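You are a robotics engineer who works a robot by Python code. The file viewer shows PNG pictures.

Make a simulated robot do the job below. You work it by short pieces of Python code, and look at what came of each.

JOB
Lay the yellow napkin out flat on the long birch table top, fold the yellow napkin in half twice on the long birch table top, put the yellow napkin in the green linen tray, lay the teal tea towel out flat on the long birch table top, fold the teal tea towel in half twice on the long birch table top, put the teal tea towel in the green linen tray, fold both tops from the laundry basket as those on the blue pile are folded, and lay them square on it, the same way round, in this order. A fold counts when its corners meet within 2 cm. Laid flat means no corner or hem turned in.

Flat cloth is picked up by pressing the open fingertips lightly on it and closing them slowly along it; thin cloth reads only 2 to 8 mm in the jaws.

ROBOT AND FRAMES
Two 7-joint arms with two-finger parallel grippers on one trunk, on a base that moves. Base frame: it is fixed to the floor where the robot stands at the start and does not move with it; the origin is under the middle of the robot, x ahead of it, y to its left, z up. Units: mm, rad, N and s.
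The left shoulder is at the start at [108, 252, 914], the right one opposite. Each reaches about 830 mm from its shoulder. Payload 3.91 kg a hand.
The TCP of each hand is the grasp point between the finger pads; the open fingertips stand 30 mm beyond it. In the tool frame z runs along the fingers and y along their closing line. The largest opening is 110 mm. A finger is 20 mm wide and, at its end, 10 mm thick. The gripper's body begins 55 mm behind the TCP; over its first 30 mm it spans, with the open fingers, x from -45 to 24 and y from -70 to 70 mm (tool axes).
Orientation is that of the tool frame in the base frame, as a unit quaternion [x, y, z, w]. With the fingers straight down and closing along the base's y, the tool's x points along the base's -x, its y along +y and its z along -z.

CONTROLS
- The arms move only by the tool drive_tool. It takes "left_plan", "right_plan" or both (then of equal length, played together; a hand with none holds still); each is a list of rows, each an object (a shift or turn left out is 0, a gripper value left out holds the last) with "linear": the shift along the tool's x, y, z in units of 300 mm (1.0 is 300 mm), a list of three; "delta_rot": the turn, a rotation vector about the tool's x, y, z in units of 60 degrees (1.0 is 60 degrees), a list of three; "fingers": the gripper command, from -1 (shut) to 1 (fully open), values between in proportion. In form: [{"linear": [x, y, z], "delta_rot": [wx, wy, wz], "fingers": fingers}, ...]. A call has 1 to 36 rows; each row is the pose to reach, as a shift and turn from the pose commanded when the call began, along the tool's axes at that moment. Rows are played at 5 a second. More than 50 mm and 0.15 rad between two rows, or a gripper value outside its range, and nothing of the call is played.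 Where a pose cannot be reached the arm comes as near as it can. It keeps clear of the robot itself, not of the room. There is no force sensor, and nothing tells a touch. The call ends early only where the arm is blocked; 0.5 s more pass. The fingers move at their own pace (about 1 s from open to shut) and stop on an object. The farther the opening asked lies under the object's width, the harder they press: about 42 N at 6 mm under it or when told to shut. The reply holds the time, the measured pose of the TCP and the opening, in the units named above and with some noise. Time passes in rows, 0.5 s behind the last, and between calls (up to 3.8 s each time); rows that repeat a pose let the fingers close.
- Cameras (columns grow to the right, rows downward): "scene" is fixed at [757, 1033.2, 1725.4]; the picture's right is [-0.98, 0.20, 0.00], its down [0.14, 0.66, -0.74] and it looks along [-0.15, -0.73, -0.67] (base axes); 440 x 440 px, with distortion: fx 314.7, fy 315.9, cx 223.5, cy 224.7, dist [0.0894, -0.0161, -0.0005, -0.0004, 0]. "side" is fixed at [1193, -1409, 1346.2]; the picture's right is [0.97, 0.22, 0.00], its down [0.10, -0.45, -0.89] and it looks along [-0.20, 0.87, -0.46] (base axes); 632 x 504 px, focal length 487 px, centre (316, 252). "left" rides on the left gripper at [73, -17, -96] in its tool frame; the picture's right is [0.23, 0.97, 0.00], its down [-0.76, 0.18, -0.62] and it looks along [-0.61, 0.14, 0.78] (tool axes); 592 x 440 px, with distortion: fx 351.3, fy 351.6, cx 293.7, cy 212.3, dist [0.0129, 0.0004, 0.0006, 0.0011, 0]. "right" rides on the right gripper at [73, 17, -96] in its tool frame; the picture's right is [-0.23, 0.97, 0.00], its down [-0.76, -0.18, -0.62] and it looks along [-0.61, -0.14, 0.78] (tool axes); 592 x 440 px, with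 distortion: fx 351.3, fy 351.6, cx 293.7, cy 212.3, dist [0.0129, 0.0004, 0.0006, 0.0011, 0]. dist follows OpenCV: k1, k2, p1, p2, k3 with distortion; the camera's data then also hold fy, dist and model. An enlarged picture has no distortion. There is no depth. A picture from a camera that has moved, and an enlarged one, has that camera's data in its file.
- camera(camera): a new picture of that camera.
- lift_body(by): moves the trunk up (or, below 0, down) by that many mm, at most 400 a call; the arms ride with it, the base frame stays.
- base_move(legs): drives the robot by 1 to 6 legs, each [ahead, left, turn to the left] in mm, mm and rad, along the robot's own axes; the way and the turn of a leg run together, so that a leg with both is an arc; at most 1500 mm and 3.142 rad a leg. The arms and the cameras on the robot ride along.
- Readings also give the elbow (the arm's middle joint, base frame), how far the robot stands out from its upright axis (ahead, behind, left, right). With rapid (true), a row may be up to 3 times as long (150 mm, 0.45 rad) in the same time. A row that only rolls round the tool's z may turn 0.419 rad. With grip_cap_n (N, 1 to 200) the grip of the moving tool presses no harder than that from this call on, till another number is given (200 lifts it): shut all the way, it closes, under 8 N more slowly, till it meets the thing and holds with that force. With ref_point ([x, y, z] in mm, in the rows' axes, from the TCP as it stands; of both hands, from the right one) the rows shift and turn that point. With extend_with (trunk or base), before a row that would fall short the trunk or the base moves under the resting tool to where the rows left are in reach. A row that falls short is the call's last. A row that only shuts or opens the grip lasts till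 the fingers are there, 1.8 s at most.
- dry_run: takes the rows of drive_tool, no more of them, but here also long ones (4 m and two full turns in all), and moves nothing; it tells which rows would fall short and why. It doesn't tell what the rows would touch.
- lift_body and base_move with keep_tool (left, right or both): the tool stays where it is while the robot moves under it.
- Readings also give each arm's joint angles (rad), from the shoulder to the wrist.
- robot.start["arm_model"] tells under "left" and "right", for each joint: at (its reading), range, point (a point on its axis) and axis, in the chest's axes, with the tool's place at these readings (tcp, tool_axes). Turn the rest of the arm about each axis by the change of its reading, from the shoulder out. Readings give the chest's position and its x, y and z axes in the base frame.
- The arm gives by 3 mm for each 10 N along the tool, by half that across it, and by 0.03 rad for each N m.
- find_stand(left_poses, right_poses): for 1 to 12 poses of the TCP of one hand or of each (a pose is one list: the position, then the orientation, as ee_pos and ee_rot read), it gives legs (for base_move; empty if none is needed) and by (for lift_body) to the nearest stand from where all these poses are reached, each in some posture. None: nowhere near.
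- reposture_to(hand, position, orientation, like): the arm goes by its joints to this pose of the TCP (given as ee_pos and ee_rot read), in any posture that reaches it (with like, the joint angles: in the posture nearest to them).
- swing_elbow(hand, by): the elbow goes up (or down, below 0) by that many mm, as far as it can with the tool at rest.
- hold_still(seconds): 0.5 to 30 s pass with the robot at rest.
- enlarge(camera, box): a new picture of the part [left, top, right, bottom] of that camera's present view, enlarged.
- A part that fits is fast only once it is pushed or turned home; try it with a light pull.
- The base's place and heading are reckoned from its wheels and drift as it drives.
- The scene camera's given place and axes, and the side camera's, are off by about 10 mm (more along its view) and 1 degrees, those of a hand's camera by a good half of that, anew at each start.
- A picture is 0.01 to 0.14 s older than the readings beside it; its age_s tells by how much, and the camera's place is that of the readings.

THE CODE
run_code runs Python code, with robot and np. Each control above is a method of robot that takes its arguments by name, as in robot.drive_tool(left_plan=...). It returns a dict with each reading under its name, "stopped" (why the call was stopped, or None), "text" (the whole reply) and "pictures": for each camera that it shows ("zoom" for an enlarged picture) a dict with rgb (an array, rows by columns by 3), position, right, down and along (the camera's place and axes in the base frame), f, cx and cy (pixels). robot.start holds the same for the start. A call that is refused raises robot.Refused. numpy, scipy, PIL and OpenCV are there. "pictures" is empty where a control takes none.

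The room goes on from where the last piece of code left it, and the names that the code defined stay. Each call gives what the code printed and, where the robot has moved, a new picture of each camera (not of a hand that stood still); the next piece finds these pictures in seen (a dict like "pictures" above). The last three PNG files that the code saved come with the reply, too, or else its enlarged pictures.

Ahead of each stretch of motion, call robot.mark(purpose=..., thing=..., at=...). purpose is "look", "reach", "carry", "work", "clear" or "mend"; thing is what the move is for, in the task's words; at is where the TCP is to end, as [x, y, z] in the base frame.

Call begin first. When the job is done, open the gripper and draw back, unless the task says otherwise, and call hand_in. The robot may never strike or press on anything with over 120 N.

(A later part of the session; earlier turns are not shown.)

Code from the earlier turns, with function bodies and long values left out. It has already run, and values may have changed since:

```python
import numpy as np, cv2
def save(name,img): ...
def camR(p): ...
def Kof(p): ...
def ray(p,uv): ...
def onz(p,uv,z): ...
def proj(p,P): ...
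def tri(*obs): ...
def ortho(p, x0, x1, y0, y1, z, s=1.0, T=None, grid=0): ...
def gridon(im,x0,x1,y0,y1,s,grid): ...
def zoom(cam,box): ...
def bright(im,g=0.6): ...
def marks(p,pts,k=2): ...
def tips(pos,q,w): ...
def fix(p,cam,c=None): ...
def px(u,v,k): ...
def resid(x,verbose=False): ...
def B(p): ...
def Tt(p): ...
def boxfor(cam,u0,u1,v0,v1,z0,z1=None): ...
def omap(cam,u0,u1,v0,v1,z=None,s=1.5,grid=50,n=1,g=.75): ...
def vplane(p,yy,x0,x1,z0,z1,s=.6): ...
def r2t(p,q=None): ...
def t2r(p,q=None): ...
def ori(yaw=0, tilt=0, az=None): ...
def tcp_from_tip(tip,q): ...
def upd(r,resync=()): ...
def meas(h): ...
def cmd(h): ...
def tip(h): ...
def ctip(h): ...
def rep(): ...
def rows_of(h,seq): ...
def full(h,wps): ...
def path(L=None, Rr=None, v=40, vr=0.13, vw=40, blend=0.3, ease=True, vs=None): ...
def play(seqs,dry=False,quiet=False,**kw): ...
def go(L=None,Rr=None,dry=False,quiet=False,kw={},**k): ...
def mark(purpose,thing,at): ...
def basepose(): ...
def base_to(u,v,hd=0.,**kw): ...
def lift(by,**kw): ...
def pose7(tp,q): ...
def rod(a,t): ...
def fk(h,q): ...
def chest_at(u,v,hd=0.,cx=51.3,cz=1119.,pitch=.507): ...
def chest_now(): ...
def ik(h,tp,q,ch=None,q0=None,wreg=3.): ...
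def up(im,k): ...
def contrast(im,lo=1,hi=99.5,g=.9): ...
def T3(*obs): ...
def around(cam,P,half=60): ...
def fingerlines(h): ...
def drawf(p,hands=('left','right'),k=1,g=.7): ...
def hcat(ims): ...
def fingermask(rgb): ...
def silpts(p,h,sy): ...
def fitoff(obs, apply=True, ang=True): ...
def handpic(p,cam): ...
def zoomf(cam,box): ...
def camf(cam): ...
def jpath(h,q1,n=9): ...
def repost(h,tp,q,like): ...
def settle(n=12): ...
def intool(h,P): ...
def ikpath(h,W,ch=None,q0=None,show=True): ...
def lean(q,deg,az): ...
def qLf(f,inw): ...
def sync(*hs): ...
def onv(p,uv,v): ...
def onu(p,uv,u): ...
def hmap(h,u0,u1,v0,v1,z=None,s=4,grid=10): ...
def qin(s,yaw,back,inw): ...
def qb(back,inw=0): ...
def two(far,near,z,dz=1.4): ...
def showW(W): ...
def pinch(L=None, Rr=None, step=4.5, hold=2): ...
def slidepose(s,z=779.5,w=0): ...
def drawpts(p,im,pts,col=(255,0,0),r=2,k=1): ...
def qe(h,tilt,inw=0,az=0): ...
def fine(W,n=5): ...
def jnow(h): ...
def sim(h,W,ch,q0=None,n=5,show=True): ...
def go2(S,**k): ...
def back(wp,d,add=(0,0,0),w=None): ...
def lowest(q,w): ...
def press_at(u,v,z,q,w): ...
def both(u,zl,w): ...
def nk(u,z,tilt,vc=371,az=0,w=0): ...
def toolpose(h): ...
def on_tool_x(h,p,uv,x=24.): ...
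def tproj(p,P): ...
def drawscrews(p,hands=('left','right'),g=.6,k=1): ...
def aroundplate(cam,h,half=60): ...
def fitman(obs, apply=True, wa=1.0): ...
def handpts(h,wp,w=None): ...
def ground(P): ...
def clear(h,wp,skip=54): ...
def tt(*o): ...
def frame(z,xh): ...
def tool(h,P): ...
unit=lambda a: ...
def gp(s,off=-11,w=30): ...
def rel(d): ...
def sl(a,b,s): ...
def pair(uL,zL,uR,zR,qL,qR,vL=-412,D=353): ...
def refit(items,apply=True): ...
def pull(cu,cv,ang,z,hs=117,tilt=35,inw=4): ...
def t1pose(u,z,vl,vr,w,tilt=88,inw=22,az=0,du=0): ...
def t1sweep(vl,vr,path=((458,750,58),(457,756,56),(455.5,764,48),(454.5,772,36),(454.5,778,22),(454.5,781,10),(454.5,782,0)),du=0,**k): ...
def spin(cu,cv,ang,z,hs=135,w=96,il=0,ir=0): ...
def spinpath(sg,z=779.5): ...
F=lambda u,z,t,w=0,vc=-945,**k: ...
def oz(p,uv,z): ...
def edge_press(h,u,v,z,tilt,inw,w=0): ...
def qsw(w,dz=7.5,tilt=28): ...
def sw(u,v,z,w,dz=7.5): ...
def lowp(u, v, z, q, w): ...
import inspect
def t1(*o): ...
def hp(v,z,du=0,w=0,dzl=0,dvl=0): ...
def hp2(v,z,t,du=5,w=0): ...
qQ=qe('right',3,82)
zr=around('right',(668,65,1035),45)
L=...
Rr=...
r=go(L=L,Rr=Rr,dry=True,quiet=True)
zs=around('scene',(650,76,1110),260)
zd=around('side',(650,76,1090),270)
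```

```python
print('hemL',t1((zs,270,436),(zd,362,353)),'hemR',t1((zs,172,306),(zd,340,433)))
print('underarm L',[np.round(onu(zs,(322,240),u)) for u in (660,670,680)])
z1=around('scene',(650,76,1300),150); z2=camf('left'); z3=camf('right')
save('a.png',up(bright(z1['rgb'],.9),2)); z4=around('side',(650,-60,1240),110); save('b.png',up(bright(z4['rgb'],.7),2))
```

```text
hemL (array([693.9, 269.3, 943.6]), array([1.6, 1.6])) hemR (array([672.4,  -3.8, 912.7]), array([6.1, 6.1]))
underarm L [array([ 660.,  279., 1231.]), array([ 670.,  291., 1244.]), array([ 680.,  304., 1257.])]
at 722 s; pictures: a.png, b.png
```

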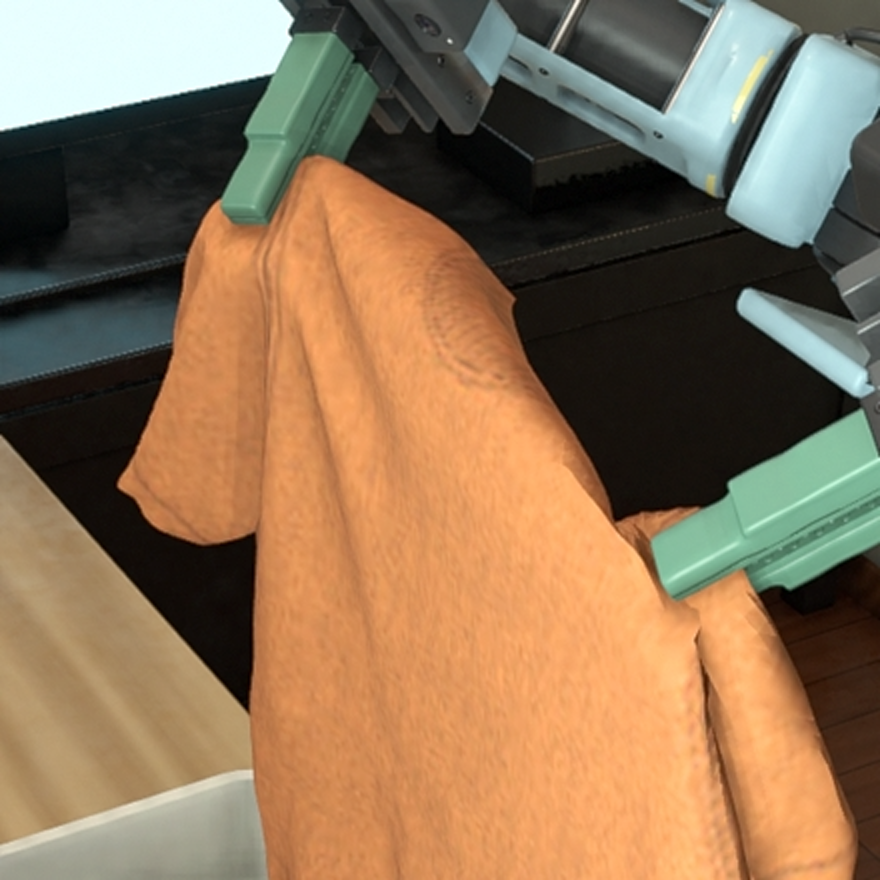

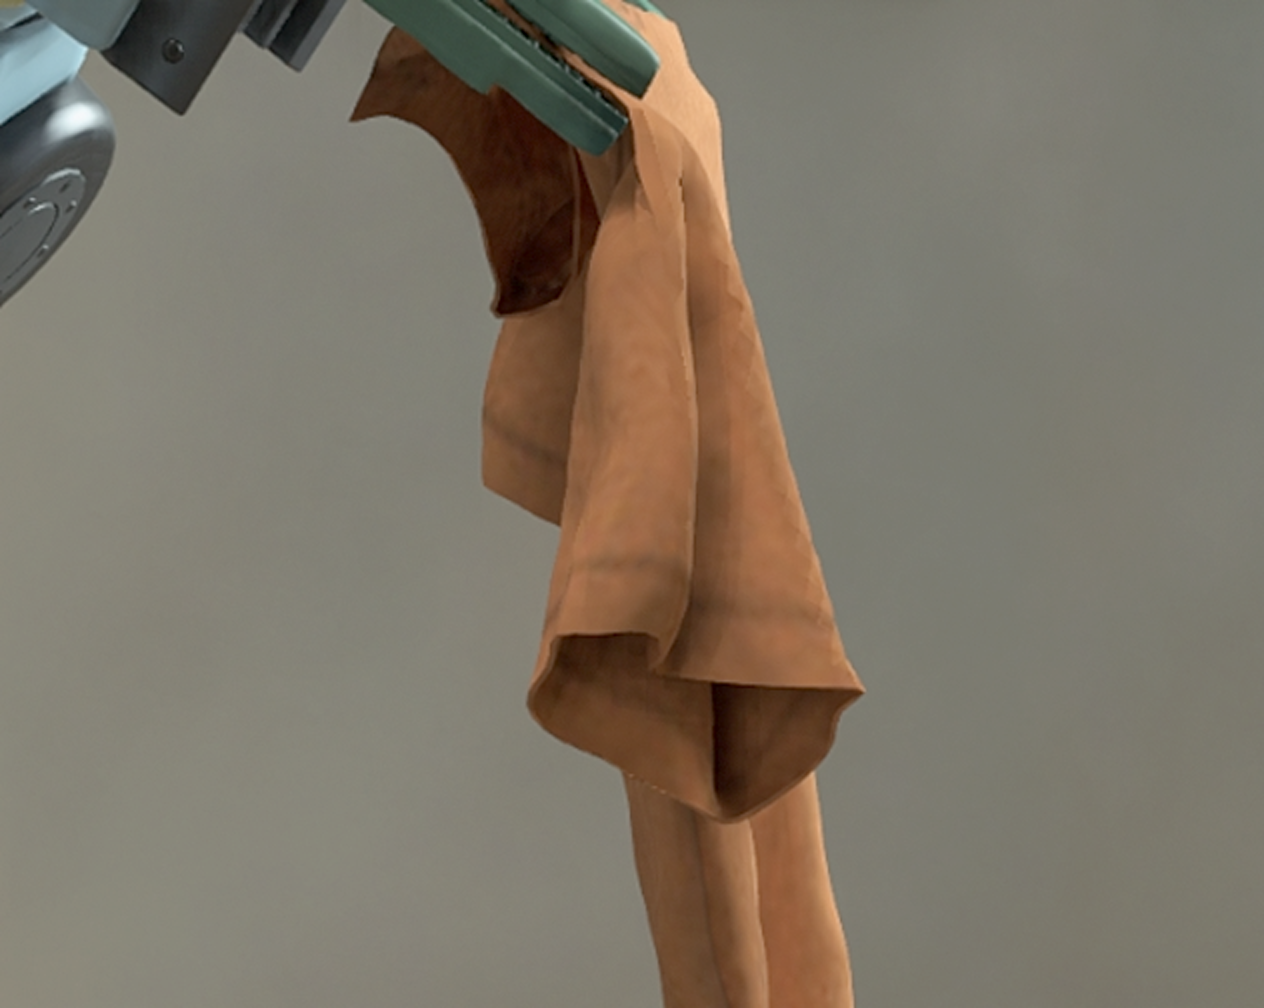

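```python
mark('carry','orange top',(930,-737,1240))
base_to(172,-585,0.0)
sync('left','right'); rep()
VC=-585
def sh(u,z,tilt,inw=25,hw=150,azl=0,azr=0,dz=0,w=0,vc=None):
    vc=VC if vc is None else vc
    return ((u,vc+hw,z+dz),qe('left',tilt,inw,azl),w),((u,vc-hw,z-dz),qe('right',tilt,inw,azr),w)
P=[sh(790,1280,52,25,146,-6,6),sh(935,1225,52,25,151,-12,12,dz=-4)]
r=go(L=[p[0] for p in P],Rr=[p[1] for p in P],dry=True,quiet=True)
if 'every row' in r['text']: go(L=[p[0] for p in P],Rr=[p[1] for p in P],v=30)
```

```text
base (array([ 167.02909463, -567.08598362]), np.float64(-0.009229887440045548)) None
l tip [ 641.7 -435.  1321.1] err [0. 0. 0.] 0.000 w 2.7 j [ 2.37  0.9  -1.21  2.12  1.51 -1.31 -0.44] el [ 422.  -75. 1302.]
r tip [ 638.7 -711.9 1320.3] err [0. 0. 0.] 0.000 w 2.4 j [ 2.38  0.92 -1.23  2.12  1.51 -1.29 -0.44] el [  406. -1070.  1303.]
dry 9 rows: every row is in reach
l tip [ 934.1 -435.6 1219.8] err [-0.9 -1.5 -1.2] 0.004 w 2.7 j [ 2.02  0.43 -1.2   0.91  1.65 -1.   -1.56] el [ 531. -207. 1236.]
r tip [ 935.  -738.4 1227.5] err [-0.1 -2.3 -1.5] 0.004 w 2.4 j [ 2.04  0.42 -1.2   0.82  1.72 -1.03 -1.66] el [ 520. -936. 1241.]
at 733 s; pictures: scene, right, left, side
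```

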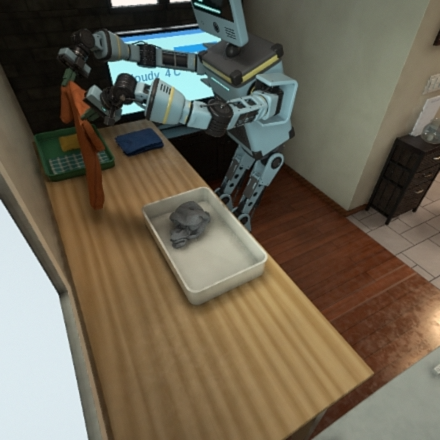

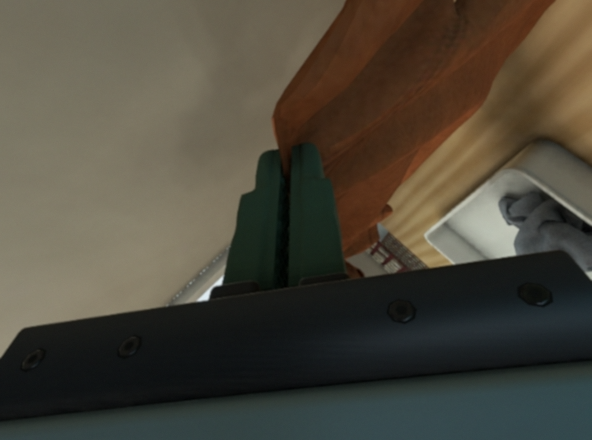

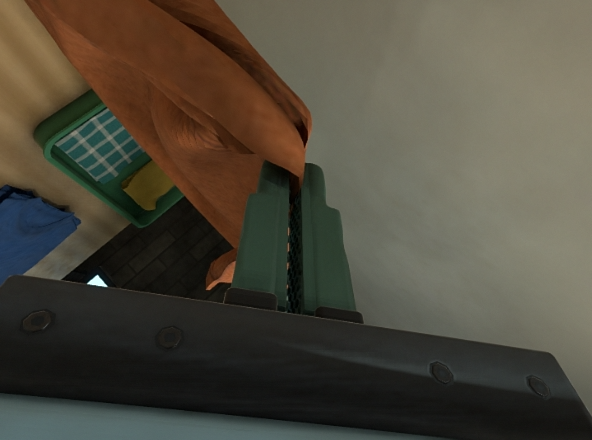

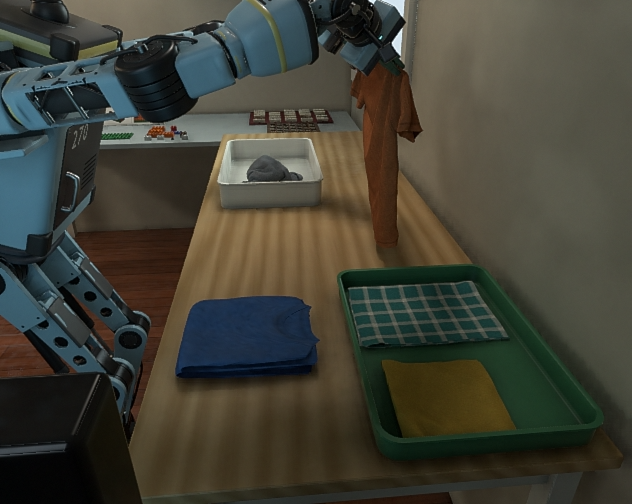

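```python
zs=around('scene',(935,VC,1020),240); zd=around('side',(935,VC,1020),240)
za=aroundplate('side','right',70); zc=aroundplate('scene','left',40)
save('a.png',up(bright(zs['rgb'],.8),2)); save('b.png',up(bright(zd['rgb'],.7),2)); save('c.png',hcat([bright(za['rgb']),bright(zc['rgb'])]))
```

```text
at 735 s; pictures: a.png, b.png, c.png
```

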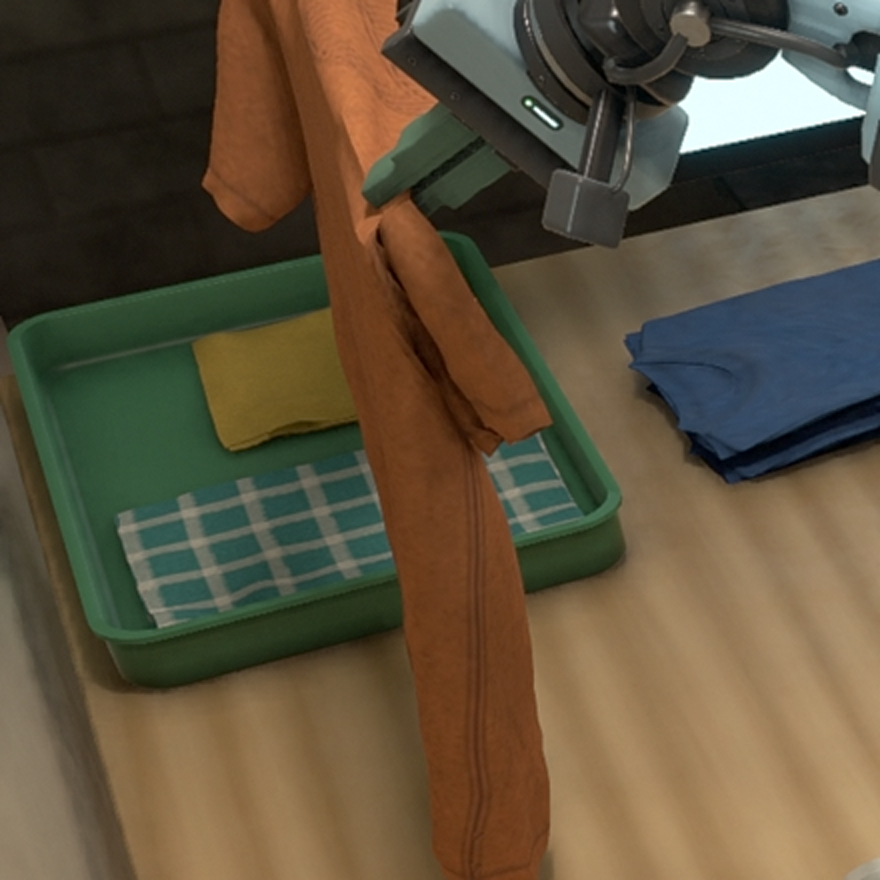

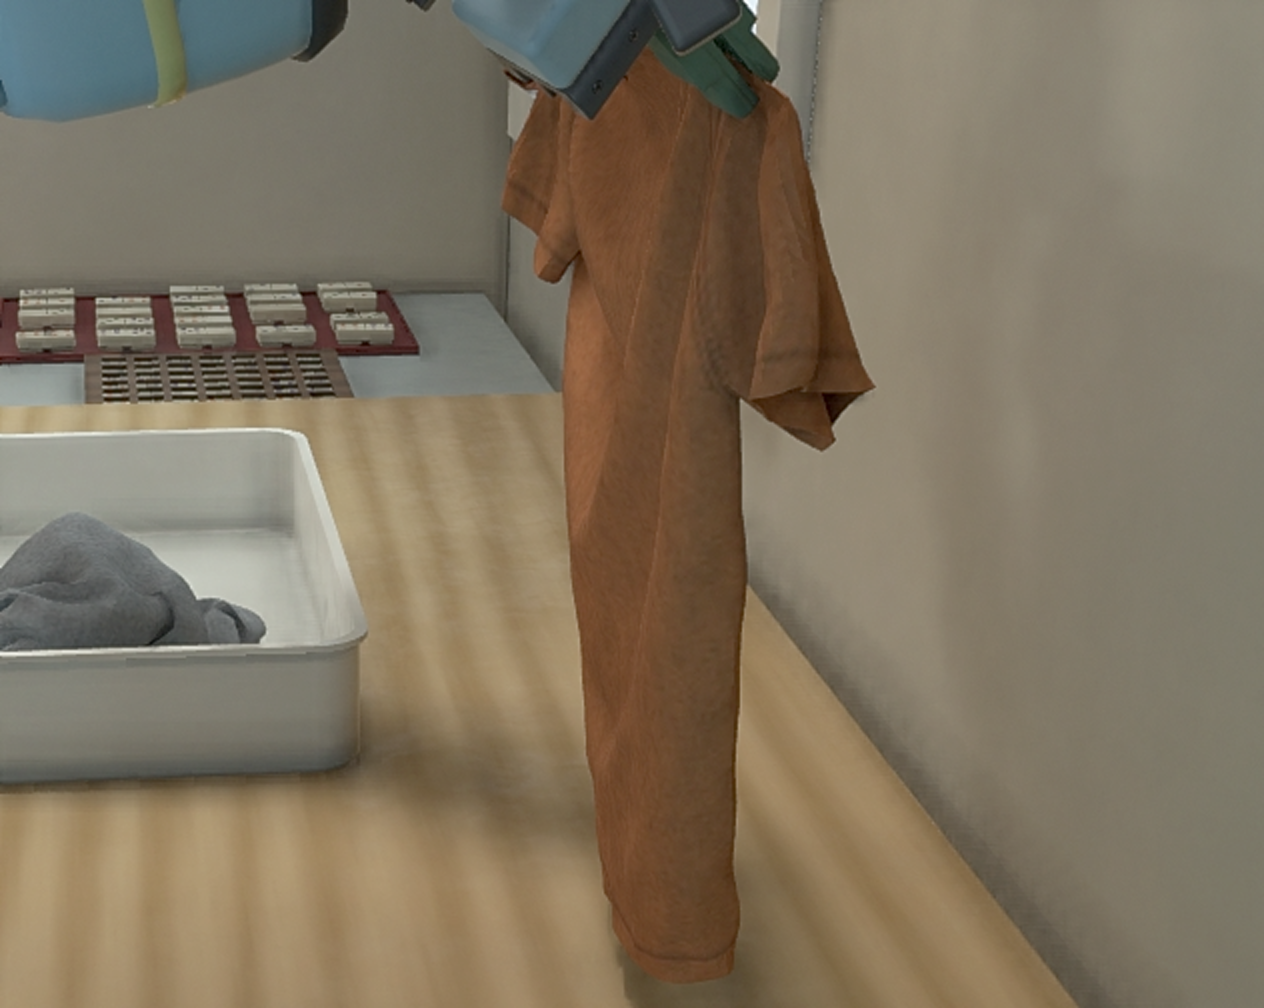

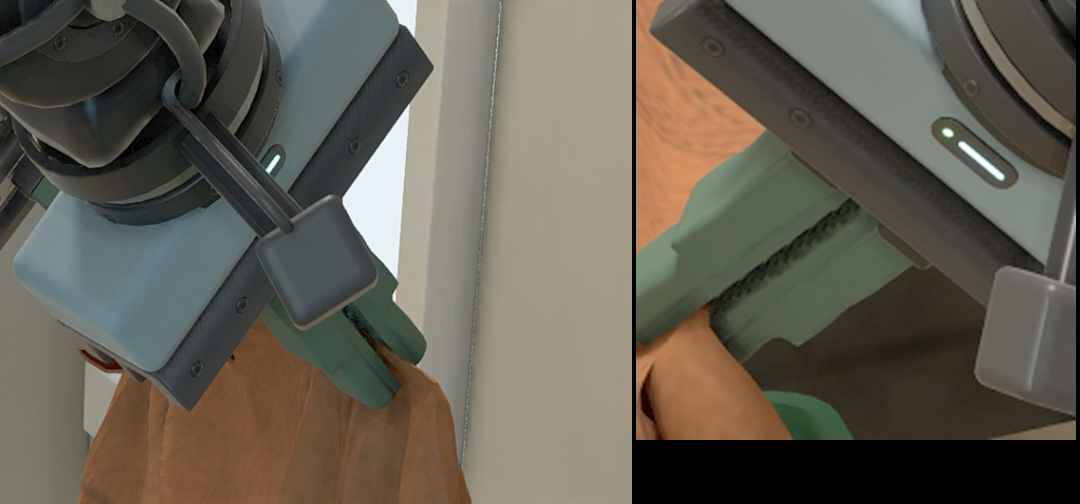

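```python
refit([(za,'right',[(197,368),(241,305),(355,146),(402,78)]),(zc,'left',[(77,47),(164,118)])]); sync('left','right'); rep()
z1=around('scene',(940,-500,820),110); z2=around('side',(940,-700,820),90)
save('a.png',hcat([bright(z1['rgb'],.7),bright(z2['rgb'],.7)]))
```

```text
right [3 2 1 0] [ 3. -8.]
left [3 2] [19. 11.]
du,dv,da*400,dz [-0.1  1.8  3.3  0.5] res [-0.3  0.8  0.2  0.2 -0.1 -0.4 -0.  -0.2 -0.3 -0.1  0.1  0.3  1.   0.5]
{'d': array([ -5.97631323, -19.59793631,   0.        ]), 'a': np.float64(0.028507709328819825)} (array([ 166.85114911, -565.39519176]), np.float64(-0.0009922906711802293))
l tip [ 932.8 -427.5 1219.8] err [0. 0. 0.] 0.000 w 2.7 j [ 2.02  0.43 -1.2   0.91  1.65 -1.   -1.56] el [ 528. -203. 1236.]
r tip [ 936.2 -730.3 1227.5] err [0. 0. 0.] 0.000 w 2.4 j [ 2.04  0.42 -1.2   0.82  1.72 -1.03 -1.66] el [ 522. -932. 1241.]
at 735 s; pictures: a.png
```

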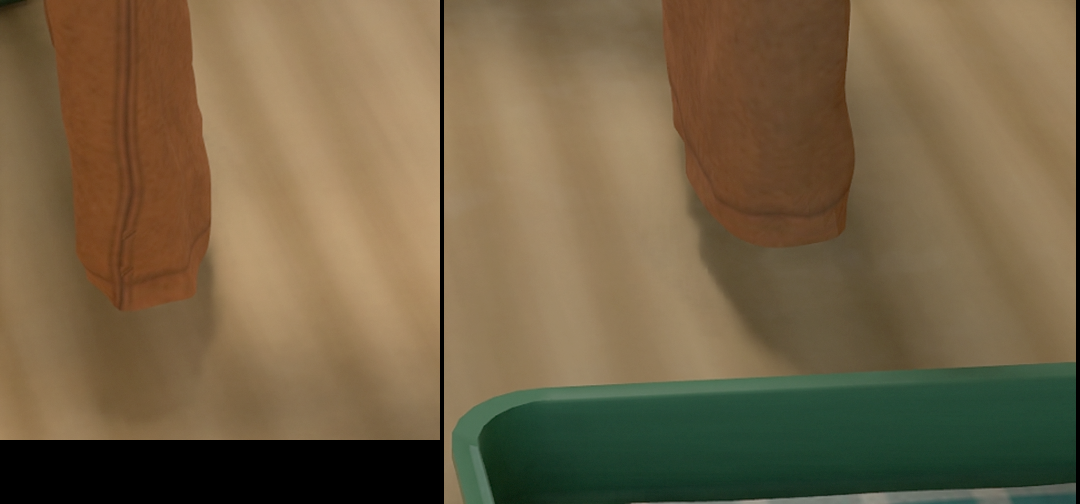

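```python
for v in (-410,-430,-450): print(onv(z1,(125,308),v))
for v in (-690,-710,-730): print(onv(z2,(335,245),v))
print([np.round(oz(z1,(150,410),780)),np.round(oz(z2,(350,345),780))])
def shw(u,z,tilt,azl=0,azr=0,inw=25,hw=151,w=0,dz=-3): return sh(u,z,tilt,inw,hw,azl,azr,dz,w,vc=-582)
for t in (35,45,55):
    p=shw(497,792,t,-10,10); print(t,clear('left',p[0]),clear('right',p[1]))
```

```text
[ 997.5 -410.   853.6]
[ 996.8 -430.   838.5]
[ 996.  -450.   823.3]
[ 949.4 -690.   817.3]
[ 944.3 -710.   827.7]
[ 939.1 -730.   838.1]
[array([1001., -425.,  780.]), array([ 956., -698.,  780.])]
35 (-0.5, 14.6, array([ 477., -408.,  795.])) (5.5, 20.6, array([ 477., -756.,  801.]))
45 (-1.4, 10.4, array([ 476., -407.,  791.])) (4.6, 16.4, array([ 476., -757.,  797.]))
55 (-1.9, 6.2, array([ 477., -407.,  786.])) (4.1, 12.2, array([ 477., -757.,  792.]))
at 735 s; pictures: none, as the robot has not moved
```

```python
mark('carry','orange top',(640,-431,975))
P=[shw(985,1212,62,-6,6,dz=-6),shw(982,1196,62,-6,6,dz=-8),shw(950,1177,60,-6,6,dz=-8),shw(905,1158,58,-8,8,dz=-8),shw(860,1133,54,-10,10,dz=-7),shw(760,1041,40,-22,12,dz=-5),shw(672,960,18,-42,14,dz=-3)]
r=go(L=[p[0] for p in P],Rr=[p[1] for p in P],dry=True,quiet=True,v=28)
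if 'every row' in r['text']: go(L=[p[0] for p in P],Rr=[p[1] for p in P],v=28)
zs=around('scene',(760,-560,870),230); zd=around('side',(780,-600,870),200)
save('a.png',up(bright(zs['rgb'],.7),2)); save('b.png',up(bright(zd['rgb'],.7),2))
```

```text
dry 17 rows: every row is in reach
l tip [ 669.9 -428.1  958.2] err [-2.1  3.   1.1] 0.013 w 2.5 j [ 1.72  0.78 -1.44  1.66  1.85 -1.23 -1.56] el [ 469. -102. 1150.]
r tip [ 673.5 -733.1  963.3] err [ 1.5 -0.1  0.3] 0.009 w 2.4 j [ 1.77  0.93 -1.5   1.88  1.64 -1.04 -1.  ] el [  432. -1069.  1165.]
at 739 s; pictures: scene, right, left, side, a.png, b.png
```

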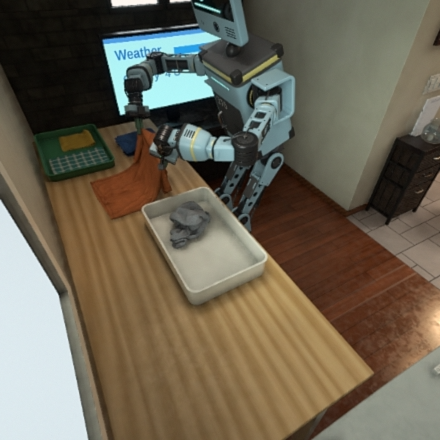

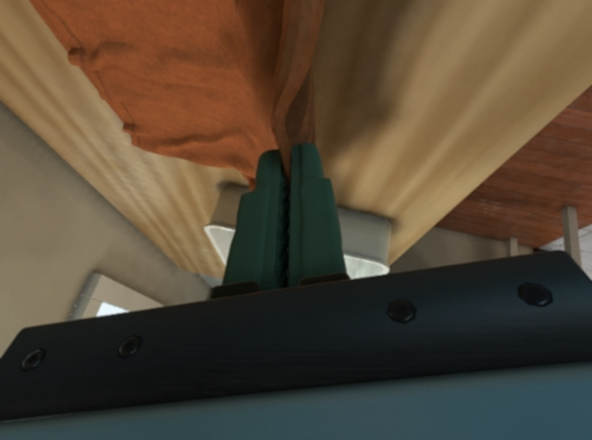

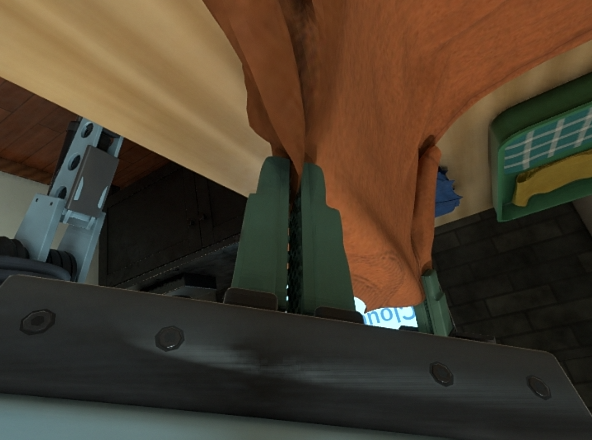

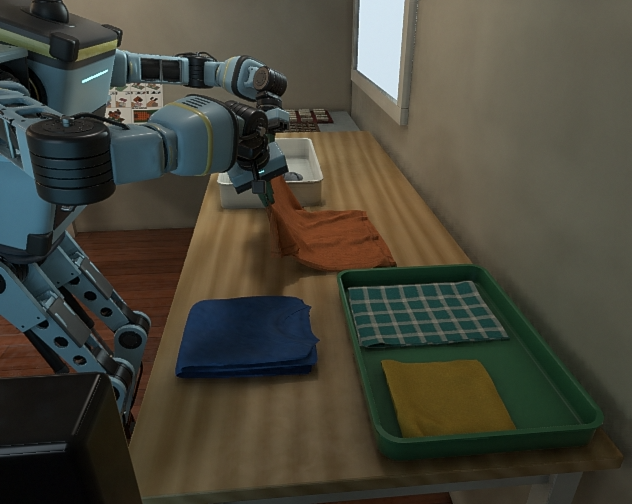

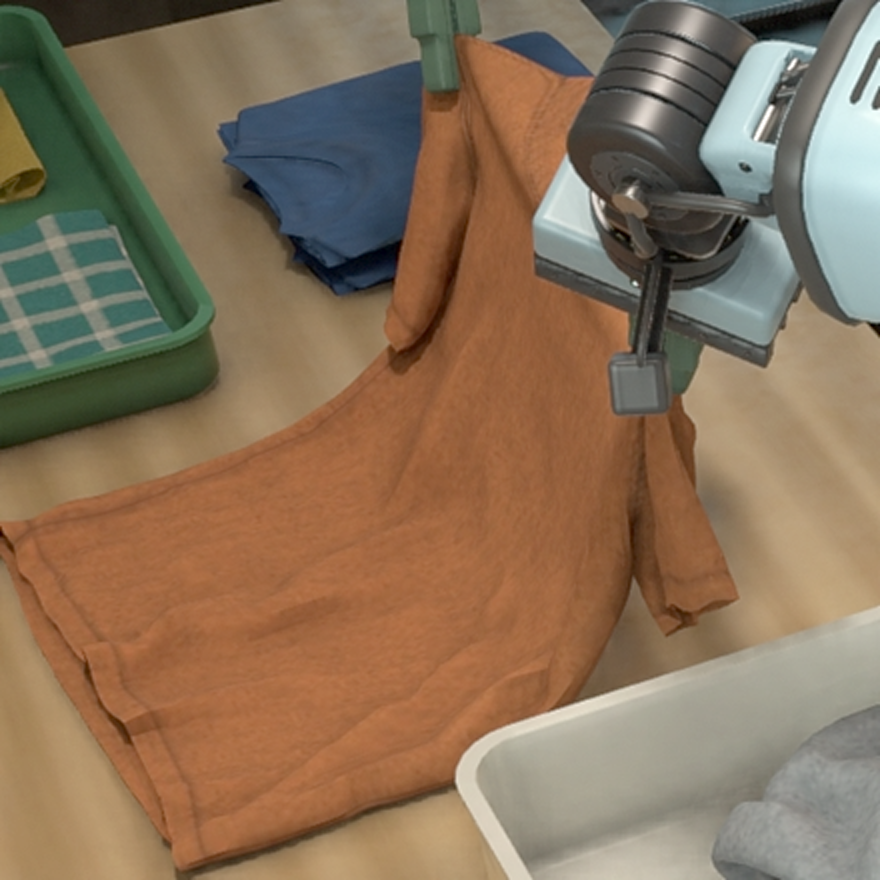

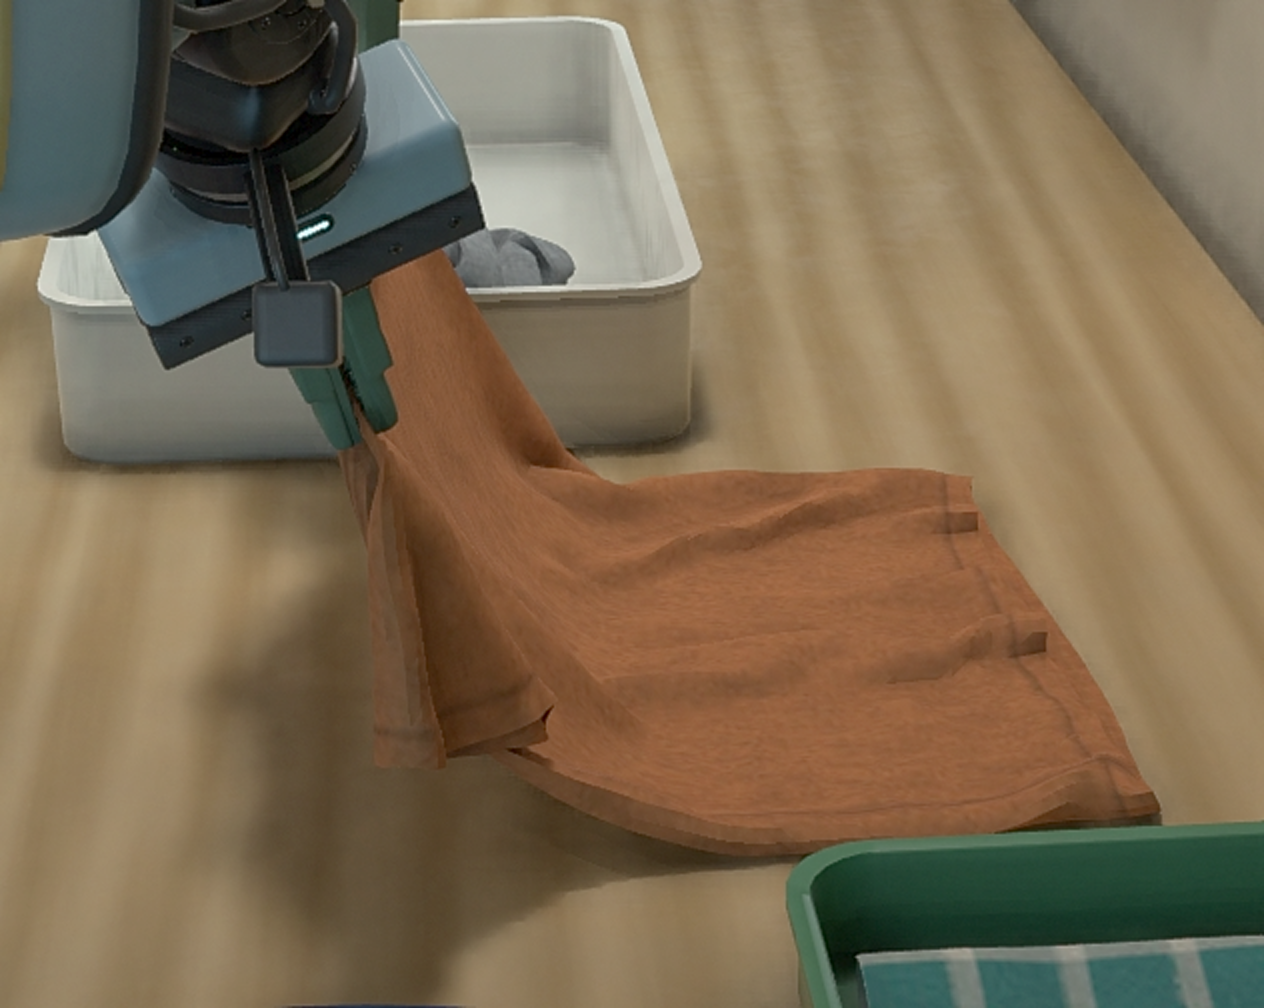

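```python
P=[shw(590,885,20,-36,14,dz=-2),shw(535,832,34,-20,12,inw=22,dz=-1),shw(503,802,44,-6,6,inw=20,dz=0),shw(494,793,46,-4,4,inw=20,dz=0)]
for p in P: print(clear('left',p[0]),clear('right',p[1]))
r=go(L=[p[0] for p in P],Rr=[p[1] for p in P],dry=True,quiet=True,v=22)
```

```text
(95.3, 59.1, array([ 552., -330.,  925.])) (99.3, 114.6, array([ 571., -878.,  927.]))
(42.0, -3.7, array([ 519., -283.,  862.])) (44.0, 59.7, array([ 509., -875.,  872.]))
(12.3, 25.0, array([ 480., -410.,  805.])) (12.3, 25.0, array([ 480., -754.,  805.]))
(3.1, 15.1, array([ 470., -411.,  795.])) (3.1, 15.1, array([ 470., -753.,  795.]))
dry 14 rows: every row is in reach
at 739 s; pictures: scene, side
```

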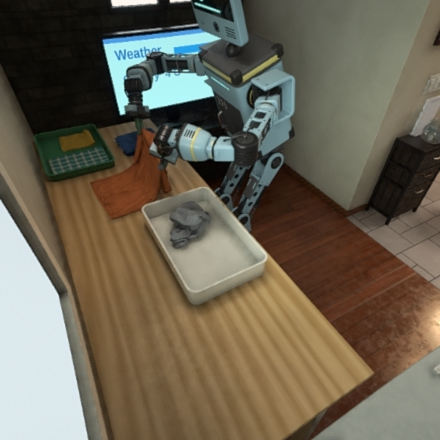

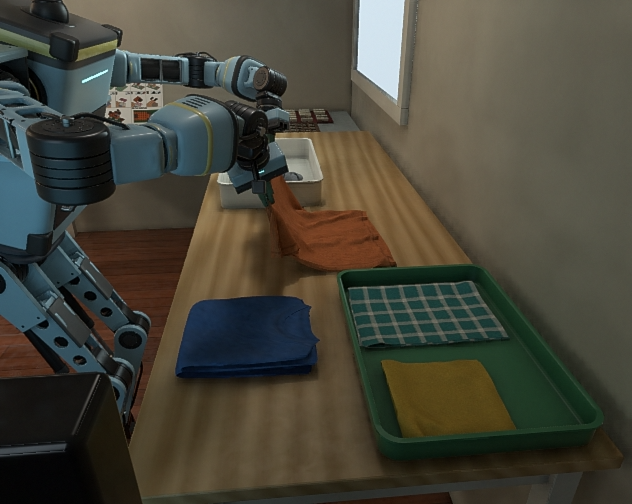

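```python
def chk(P,n=4):
    out=[]
    for k,h in enumerate(('left','right')):
        W=[(ctip(h),toolpose(h)[1],P[0][k][2])]+[p[k] for p in P]; best=(999,None); bf=999
        for a,b in zip(W[:-1],W[1:]):
            for t in np.linspace(0,1,n+1)[1:]:
                wp=(np.array(a[0])*(1-t)+np.array(b[0])*t,sl(a[1],b[1],t),a[2]*(1-t)+b[2]*t); c=clear(h,wp); bf=min(bf,c[0])
                if c[1]<best[0]: best=(c[1],c[2])
        out.append((h,bf,best))
    return out
def run(P,**k):
    L=[p[0] for p in P]; Rr=[p[1] for p in P]
    r=go(L=L,Rr=Rr,dry=True,quiet=True,**k)
    if 'every row' in r['text']: return go(L=L,Rr=Rr,**k)
    print('NOT RUN')
P=[shw(592,886,28,-28,14,dz=-2),shw(538,833,44,-6,10,inw=20,dz=-1),shw(506,802,46,-3,5,inw=20,dz=0),shw(497,793.5,46,-3,3,inw=20,dz=0)]
c=chk(P); print(c)
if min(c[0][2][0],c[1][2][0])>10: run(P,v=22)
zs=around('scene',(700,-580,800),270); zd=around('side',(700,-600,800),220)
save('a.png',up(bright(zs['rgb'],.7),2)); save('b.png',up(bright(zd['rgb'],.7),2))
```

```text
[('left', 3.6, (14.4, array([ 519., -290.,  880.]))), ('right', 3.6, (15.6, array([ 472., -752.,  796.])))]
dry 13 rows: every row is in reach
l tip [ 495.6 -431.7  796.7] err [-1.5 -0.8  3.2] 0.008 w 2.5 j [ 0.79  0.99 -1.52  2.39 -0.31 -1.02 -0.  ] el [ 305.  -54. 1010.]
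r tip [ 496.4 -733.3  794.5] err [-0.5 -0.5  0.9] 0.008 w 2.4 j [ 0.82  1.11 -1.54  2.38 -0.35 -0.89  0.05] el [  290. -1102.  1038.]
at 743 s; pictures: scene, right, left, side, a.png, b.png
```

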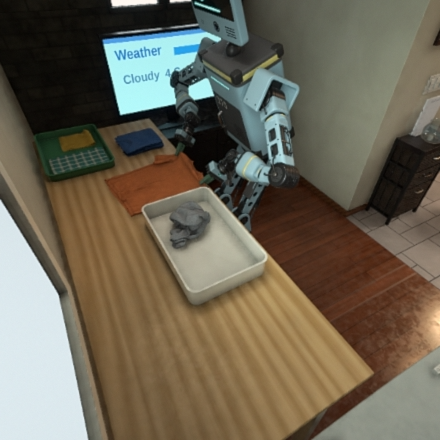

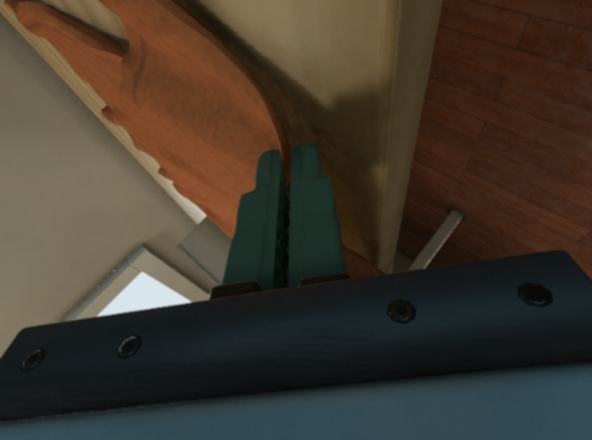

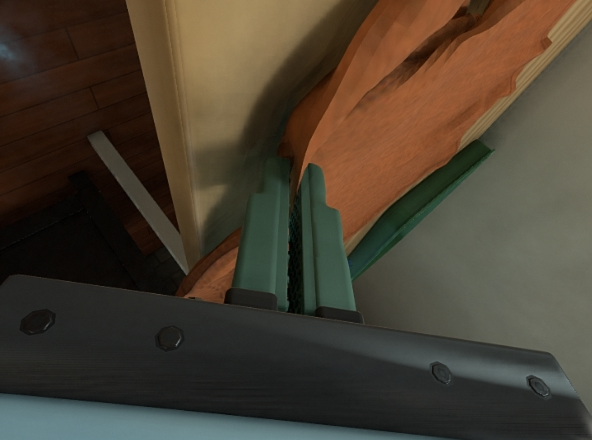

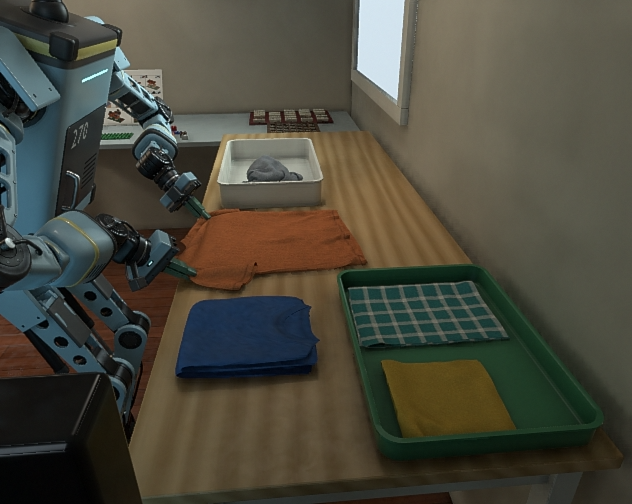

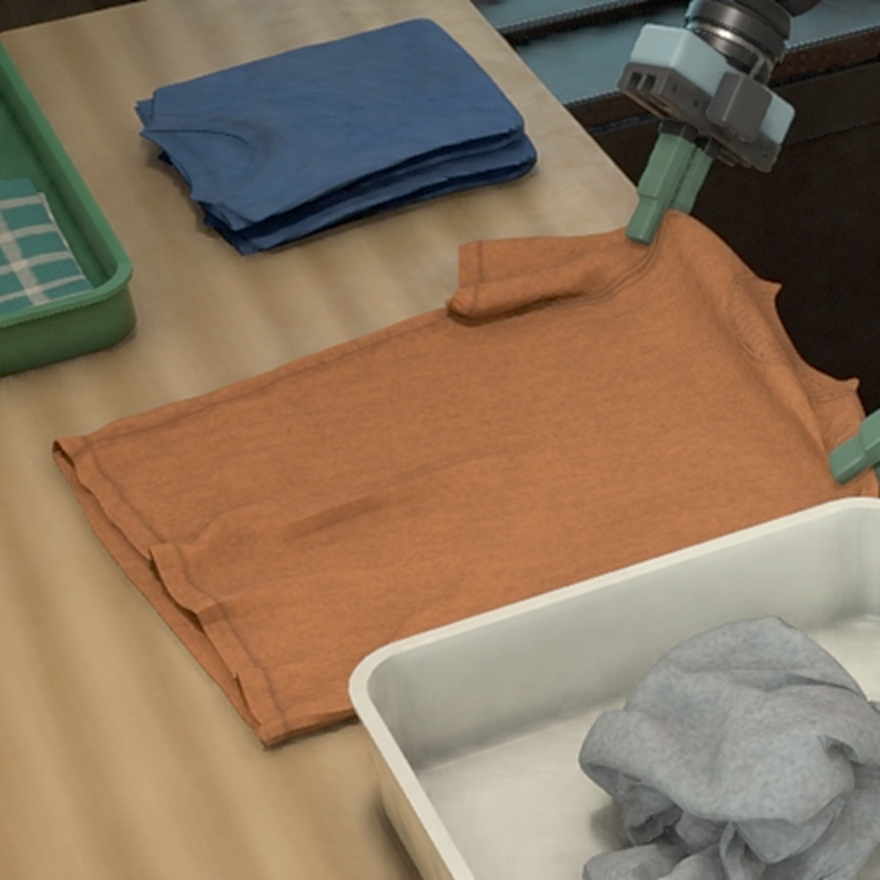

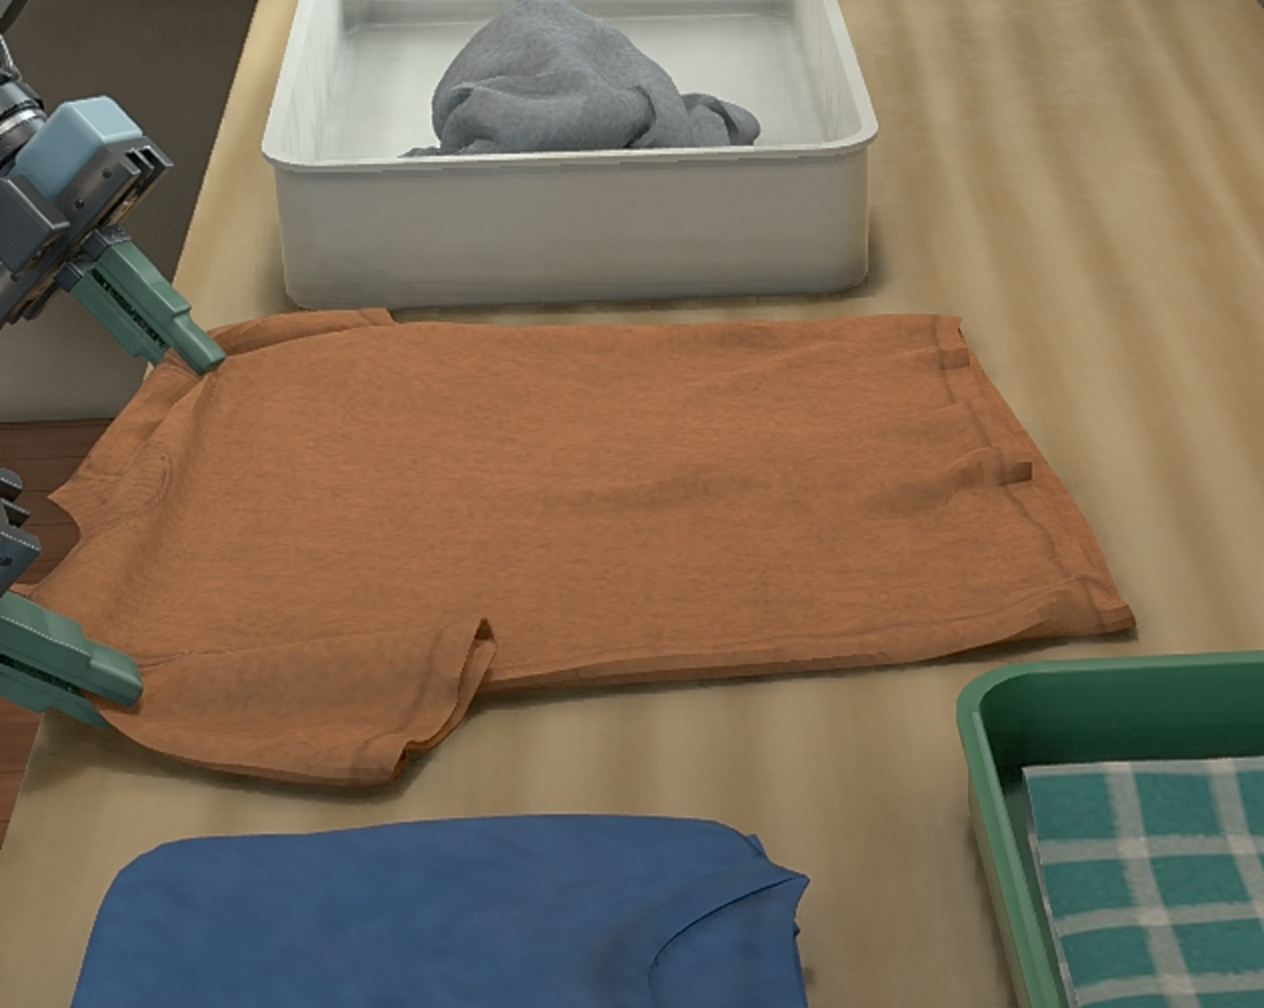

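```python
print('hemL',tt((zs,265,745),(zd,960,330)),'hemR',tt((zs,55,450),(zd,1135,625)))
print('tipP',tt((zs,857,380),(zd,48,497)),'tipQ',tt((zs,780,287),(zd,8,587)))
m=omap('side',400,980,-880,-330,z=785,s=1.8,n=2); save('a.png',m)
m=omap('scene',400,980,-880,-330,z=785,s=1.8,n=2); save('b.png',m)
```

```text
hemL (array([ 873.5, -379.4,  782.5]), array([0.4, 0.4])) hemR (array([ 903.1, -702.7,  785.2]), array([0.6, 0.6]))
tipP (array([ 438.2, -535.4,  784.4]), array([0.4, 0.4])) tipQ (array([ 439.9, -643. ,  795.1]), array([1., 1.]))
at 743 s; pictures: a.png, b.png
```

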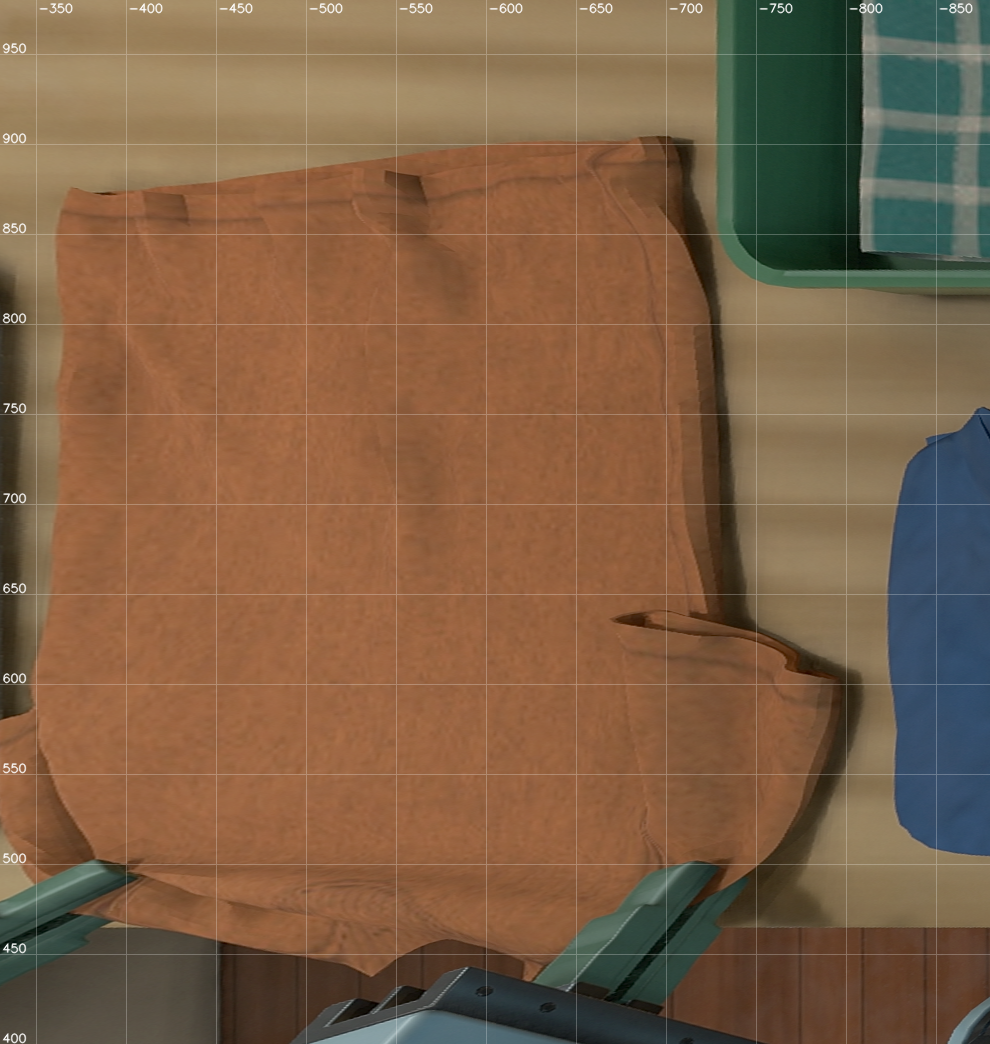

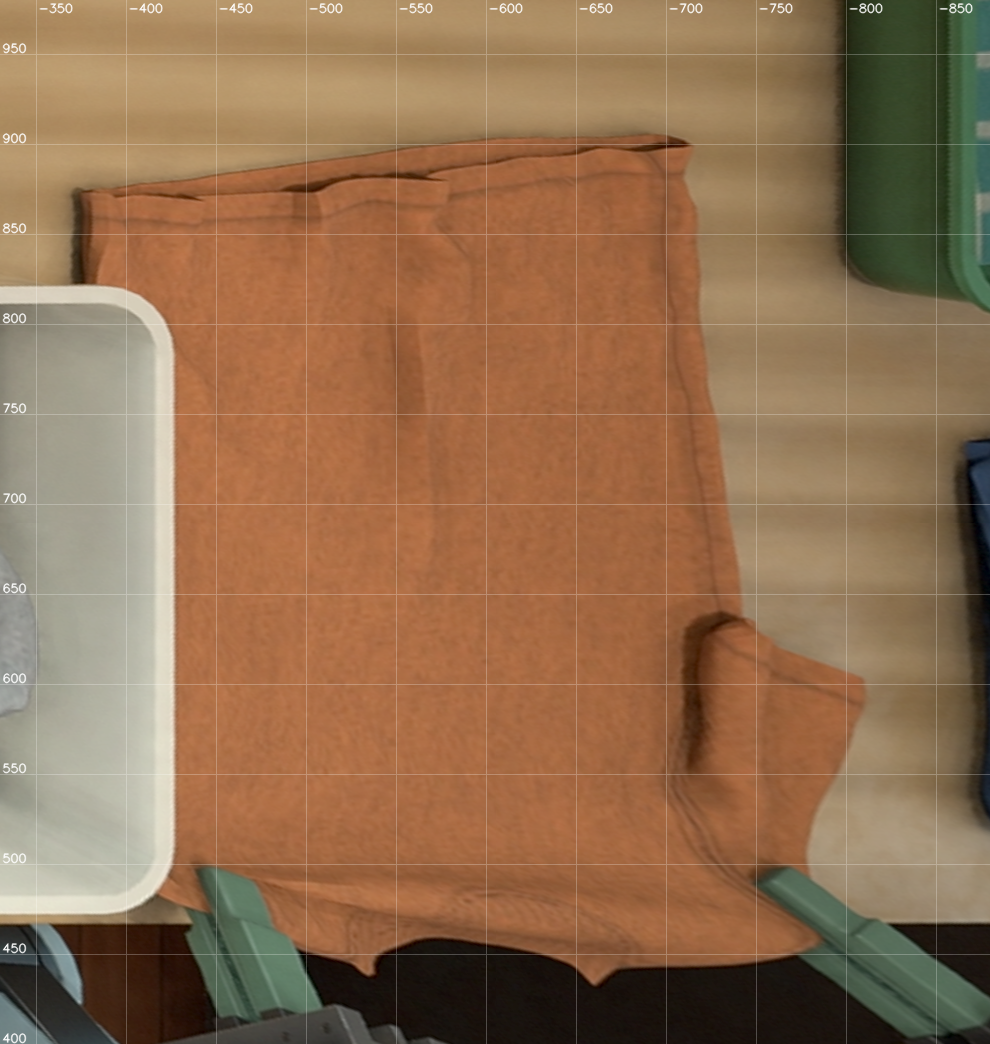

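```python
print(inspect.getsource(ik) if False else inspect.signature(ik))
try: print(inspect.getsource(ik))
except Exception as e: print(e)
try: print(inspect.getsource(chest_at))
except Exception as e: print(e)
AM=robot.start['arm_model']['left']; print(np.round(AM['point']),AM['slides'],np.round(AM['range'],2))
```

```text
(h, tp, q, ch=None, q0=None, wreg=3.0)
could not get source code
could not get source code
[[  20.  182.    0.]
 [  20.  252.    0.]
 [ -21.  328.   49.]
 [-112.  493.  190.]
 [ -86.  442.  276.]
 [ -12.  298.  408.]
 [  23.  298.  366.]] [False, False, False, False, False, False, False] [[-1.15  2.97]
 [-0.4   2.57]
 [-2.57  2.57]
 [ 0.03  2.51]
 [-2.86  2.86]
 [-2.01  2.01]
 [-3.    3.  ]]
at 743 s; pictures: none, as the robot has not moved
```

```python
def segd(a,b,c,d):
    t=np.linspace(0,1,8)[:,None]; P=a+(b-a)*t; Q=c+(d-c)*t
    return np.linalg.norm(P[:,None]-Q[None],axis=2).min()
Q0={'near':np.array([1.5,0.4,-1.3,2.1,1.0,-1.4,1.0]),'far':np.array([1.8,0.1,-1.4,1.0,1.0,-1.4,1.0])}
def evalpair(WL,WR,ch,q0l,q0r):
    res={}
    for h,W,q0 in (('left',WL,q0l),('right',WR,q0r)):
        q=q0.copy(); out=[]
        for t,o in W:
            q,e,el=ik(h,np.array(t,float),o,ch=ch,q0=q); out.append((q.copy(),e,el,np.array(t)-220*o.apply([0,0,1]),np.array(t,float)))
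        res[h]=out
    e=max(x[1] for h in res for x in res[h]); j2=[min(x[0][1] for x in res[h]) for h in res]
    j4=[min(x[0][3] for h in res for x in res[h]),max(x[0][3] for h in res for x in res[h])]
    d=min(min(segd(a[2],a[3],b[2],b[3]),segd(a[2],a[3],b[3],b[4]),segd(a[3],a[4],b[2],b[3])) for a,b in zip(res['left'],res['right']))
    return round(float(e),1),np.round(j2,2),np.round(j4,2),round(d),res
WL=[((893,-712,780),lean(ori(5),25,5)),((890,-642,850),lean(ori(5),25,5)),((880,-572,790),lean(lean(ori(5),25,5),12,-85))]
WR=[((598,-806,780),lean(ori(5),0,5)),((560,-672,950),lean(ori(5),0,5)),((537,-505,790),lean(ori(5),10,-85))]
for (cx,cz,pi) in ((26,1203,0.349),(51,1118,0.507)):
  for hd in (0,-0.3,-0.55):
    for bu in (230,270):
      for bv in np.array([-640,-590,-540])-hd*330:
        e,j2,j4,d,res=evalpair(WL,WR,chest_at(bu,bv,hd,cx,cz,pi),Q0['far'],Q0['near']*[1,1,1,1,1,1,1])
        if e<25: print(cz,hd,bu,round(bv),e,j2,j4,d)
```

```text
Traceback (most recent call last):
  File "code343", line 22, in <module>
    e,j2,j4,d,res=evalpair(WL,WR,chest_at(bu,bv,hd,cx,cz,pi),Q0['far'],Q0['near']*[1,1,1,1,1,1,1])
                  ~~~~~~~~^^^^^^^^^^^^^^^^^^^^^^^^^^^^^^^^^^^^^^^^^^^^^^^^^^^^^^^^^^^^^^^^^^^^^^^^
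  File "code343", line 10, in evalpair
    q,e,el=ik(h,np.array(t,float),o,ch=ch,q0=q); out.append((q.copy(),e,el,np.array(t)-220*o.apply([0,0,1]),np.array(t,float)))
           ~~^^^^^^^^^^^^^^^^^^^^^^^^^^^^^^^^^^
KeyError: 'left'
at 743 s; pictures: none, as the robot has not moved
```

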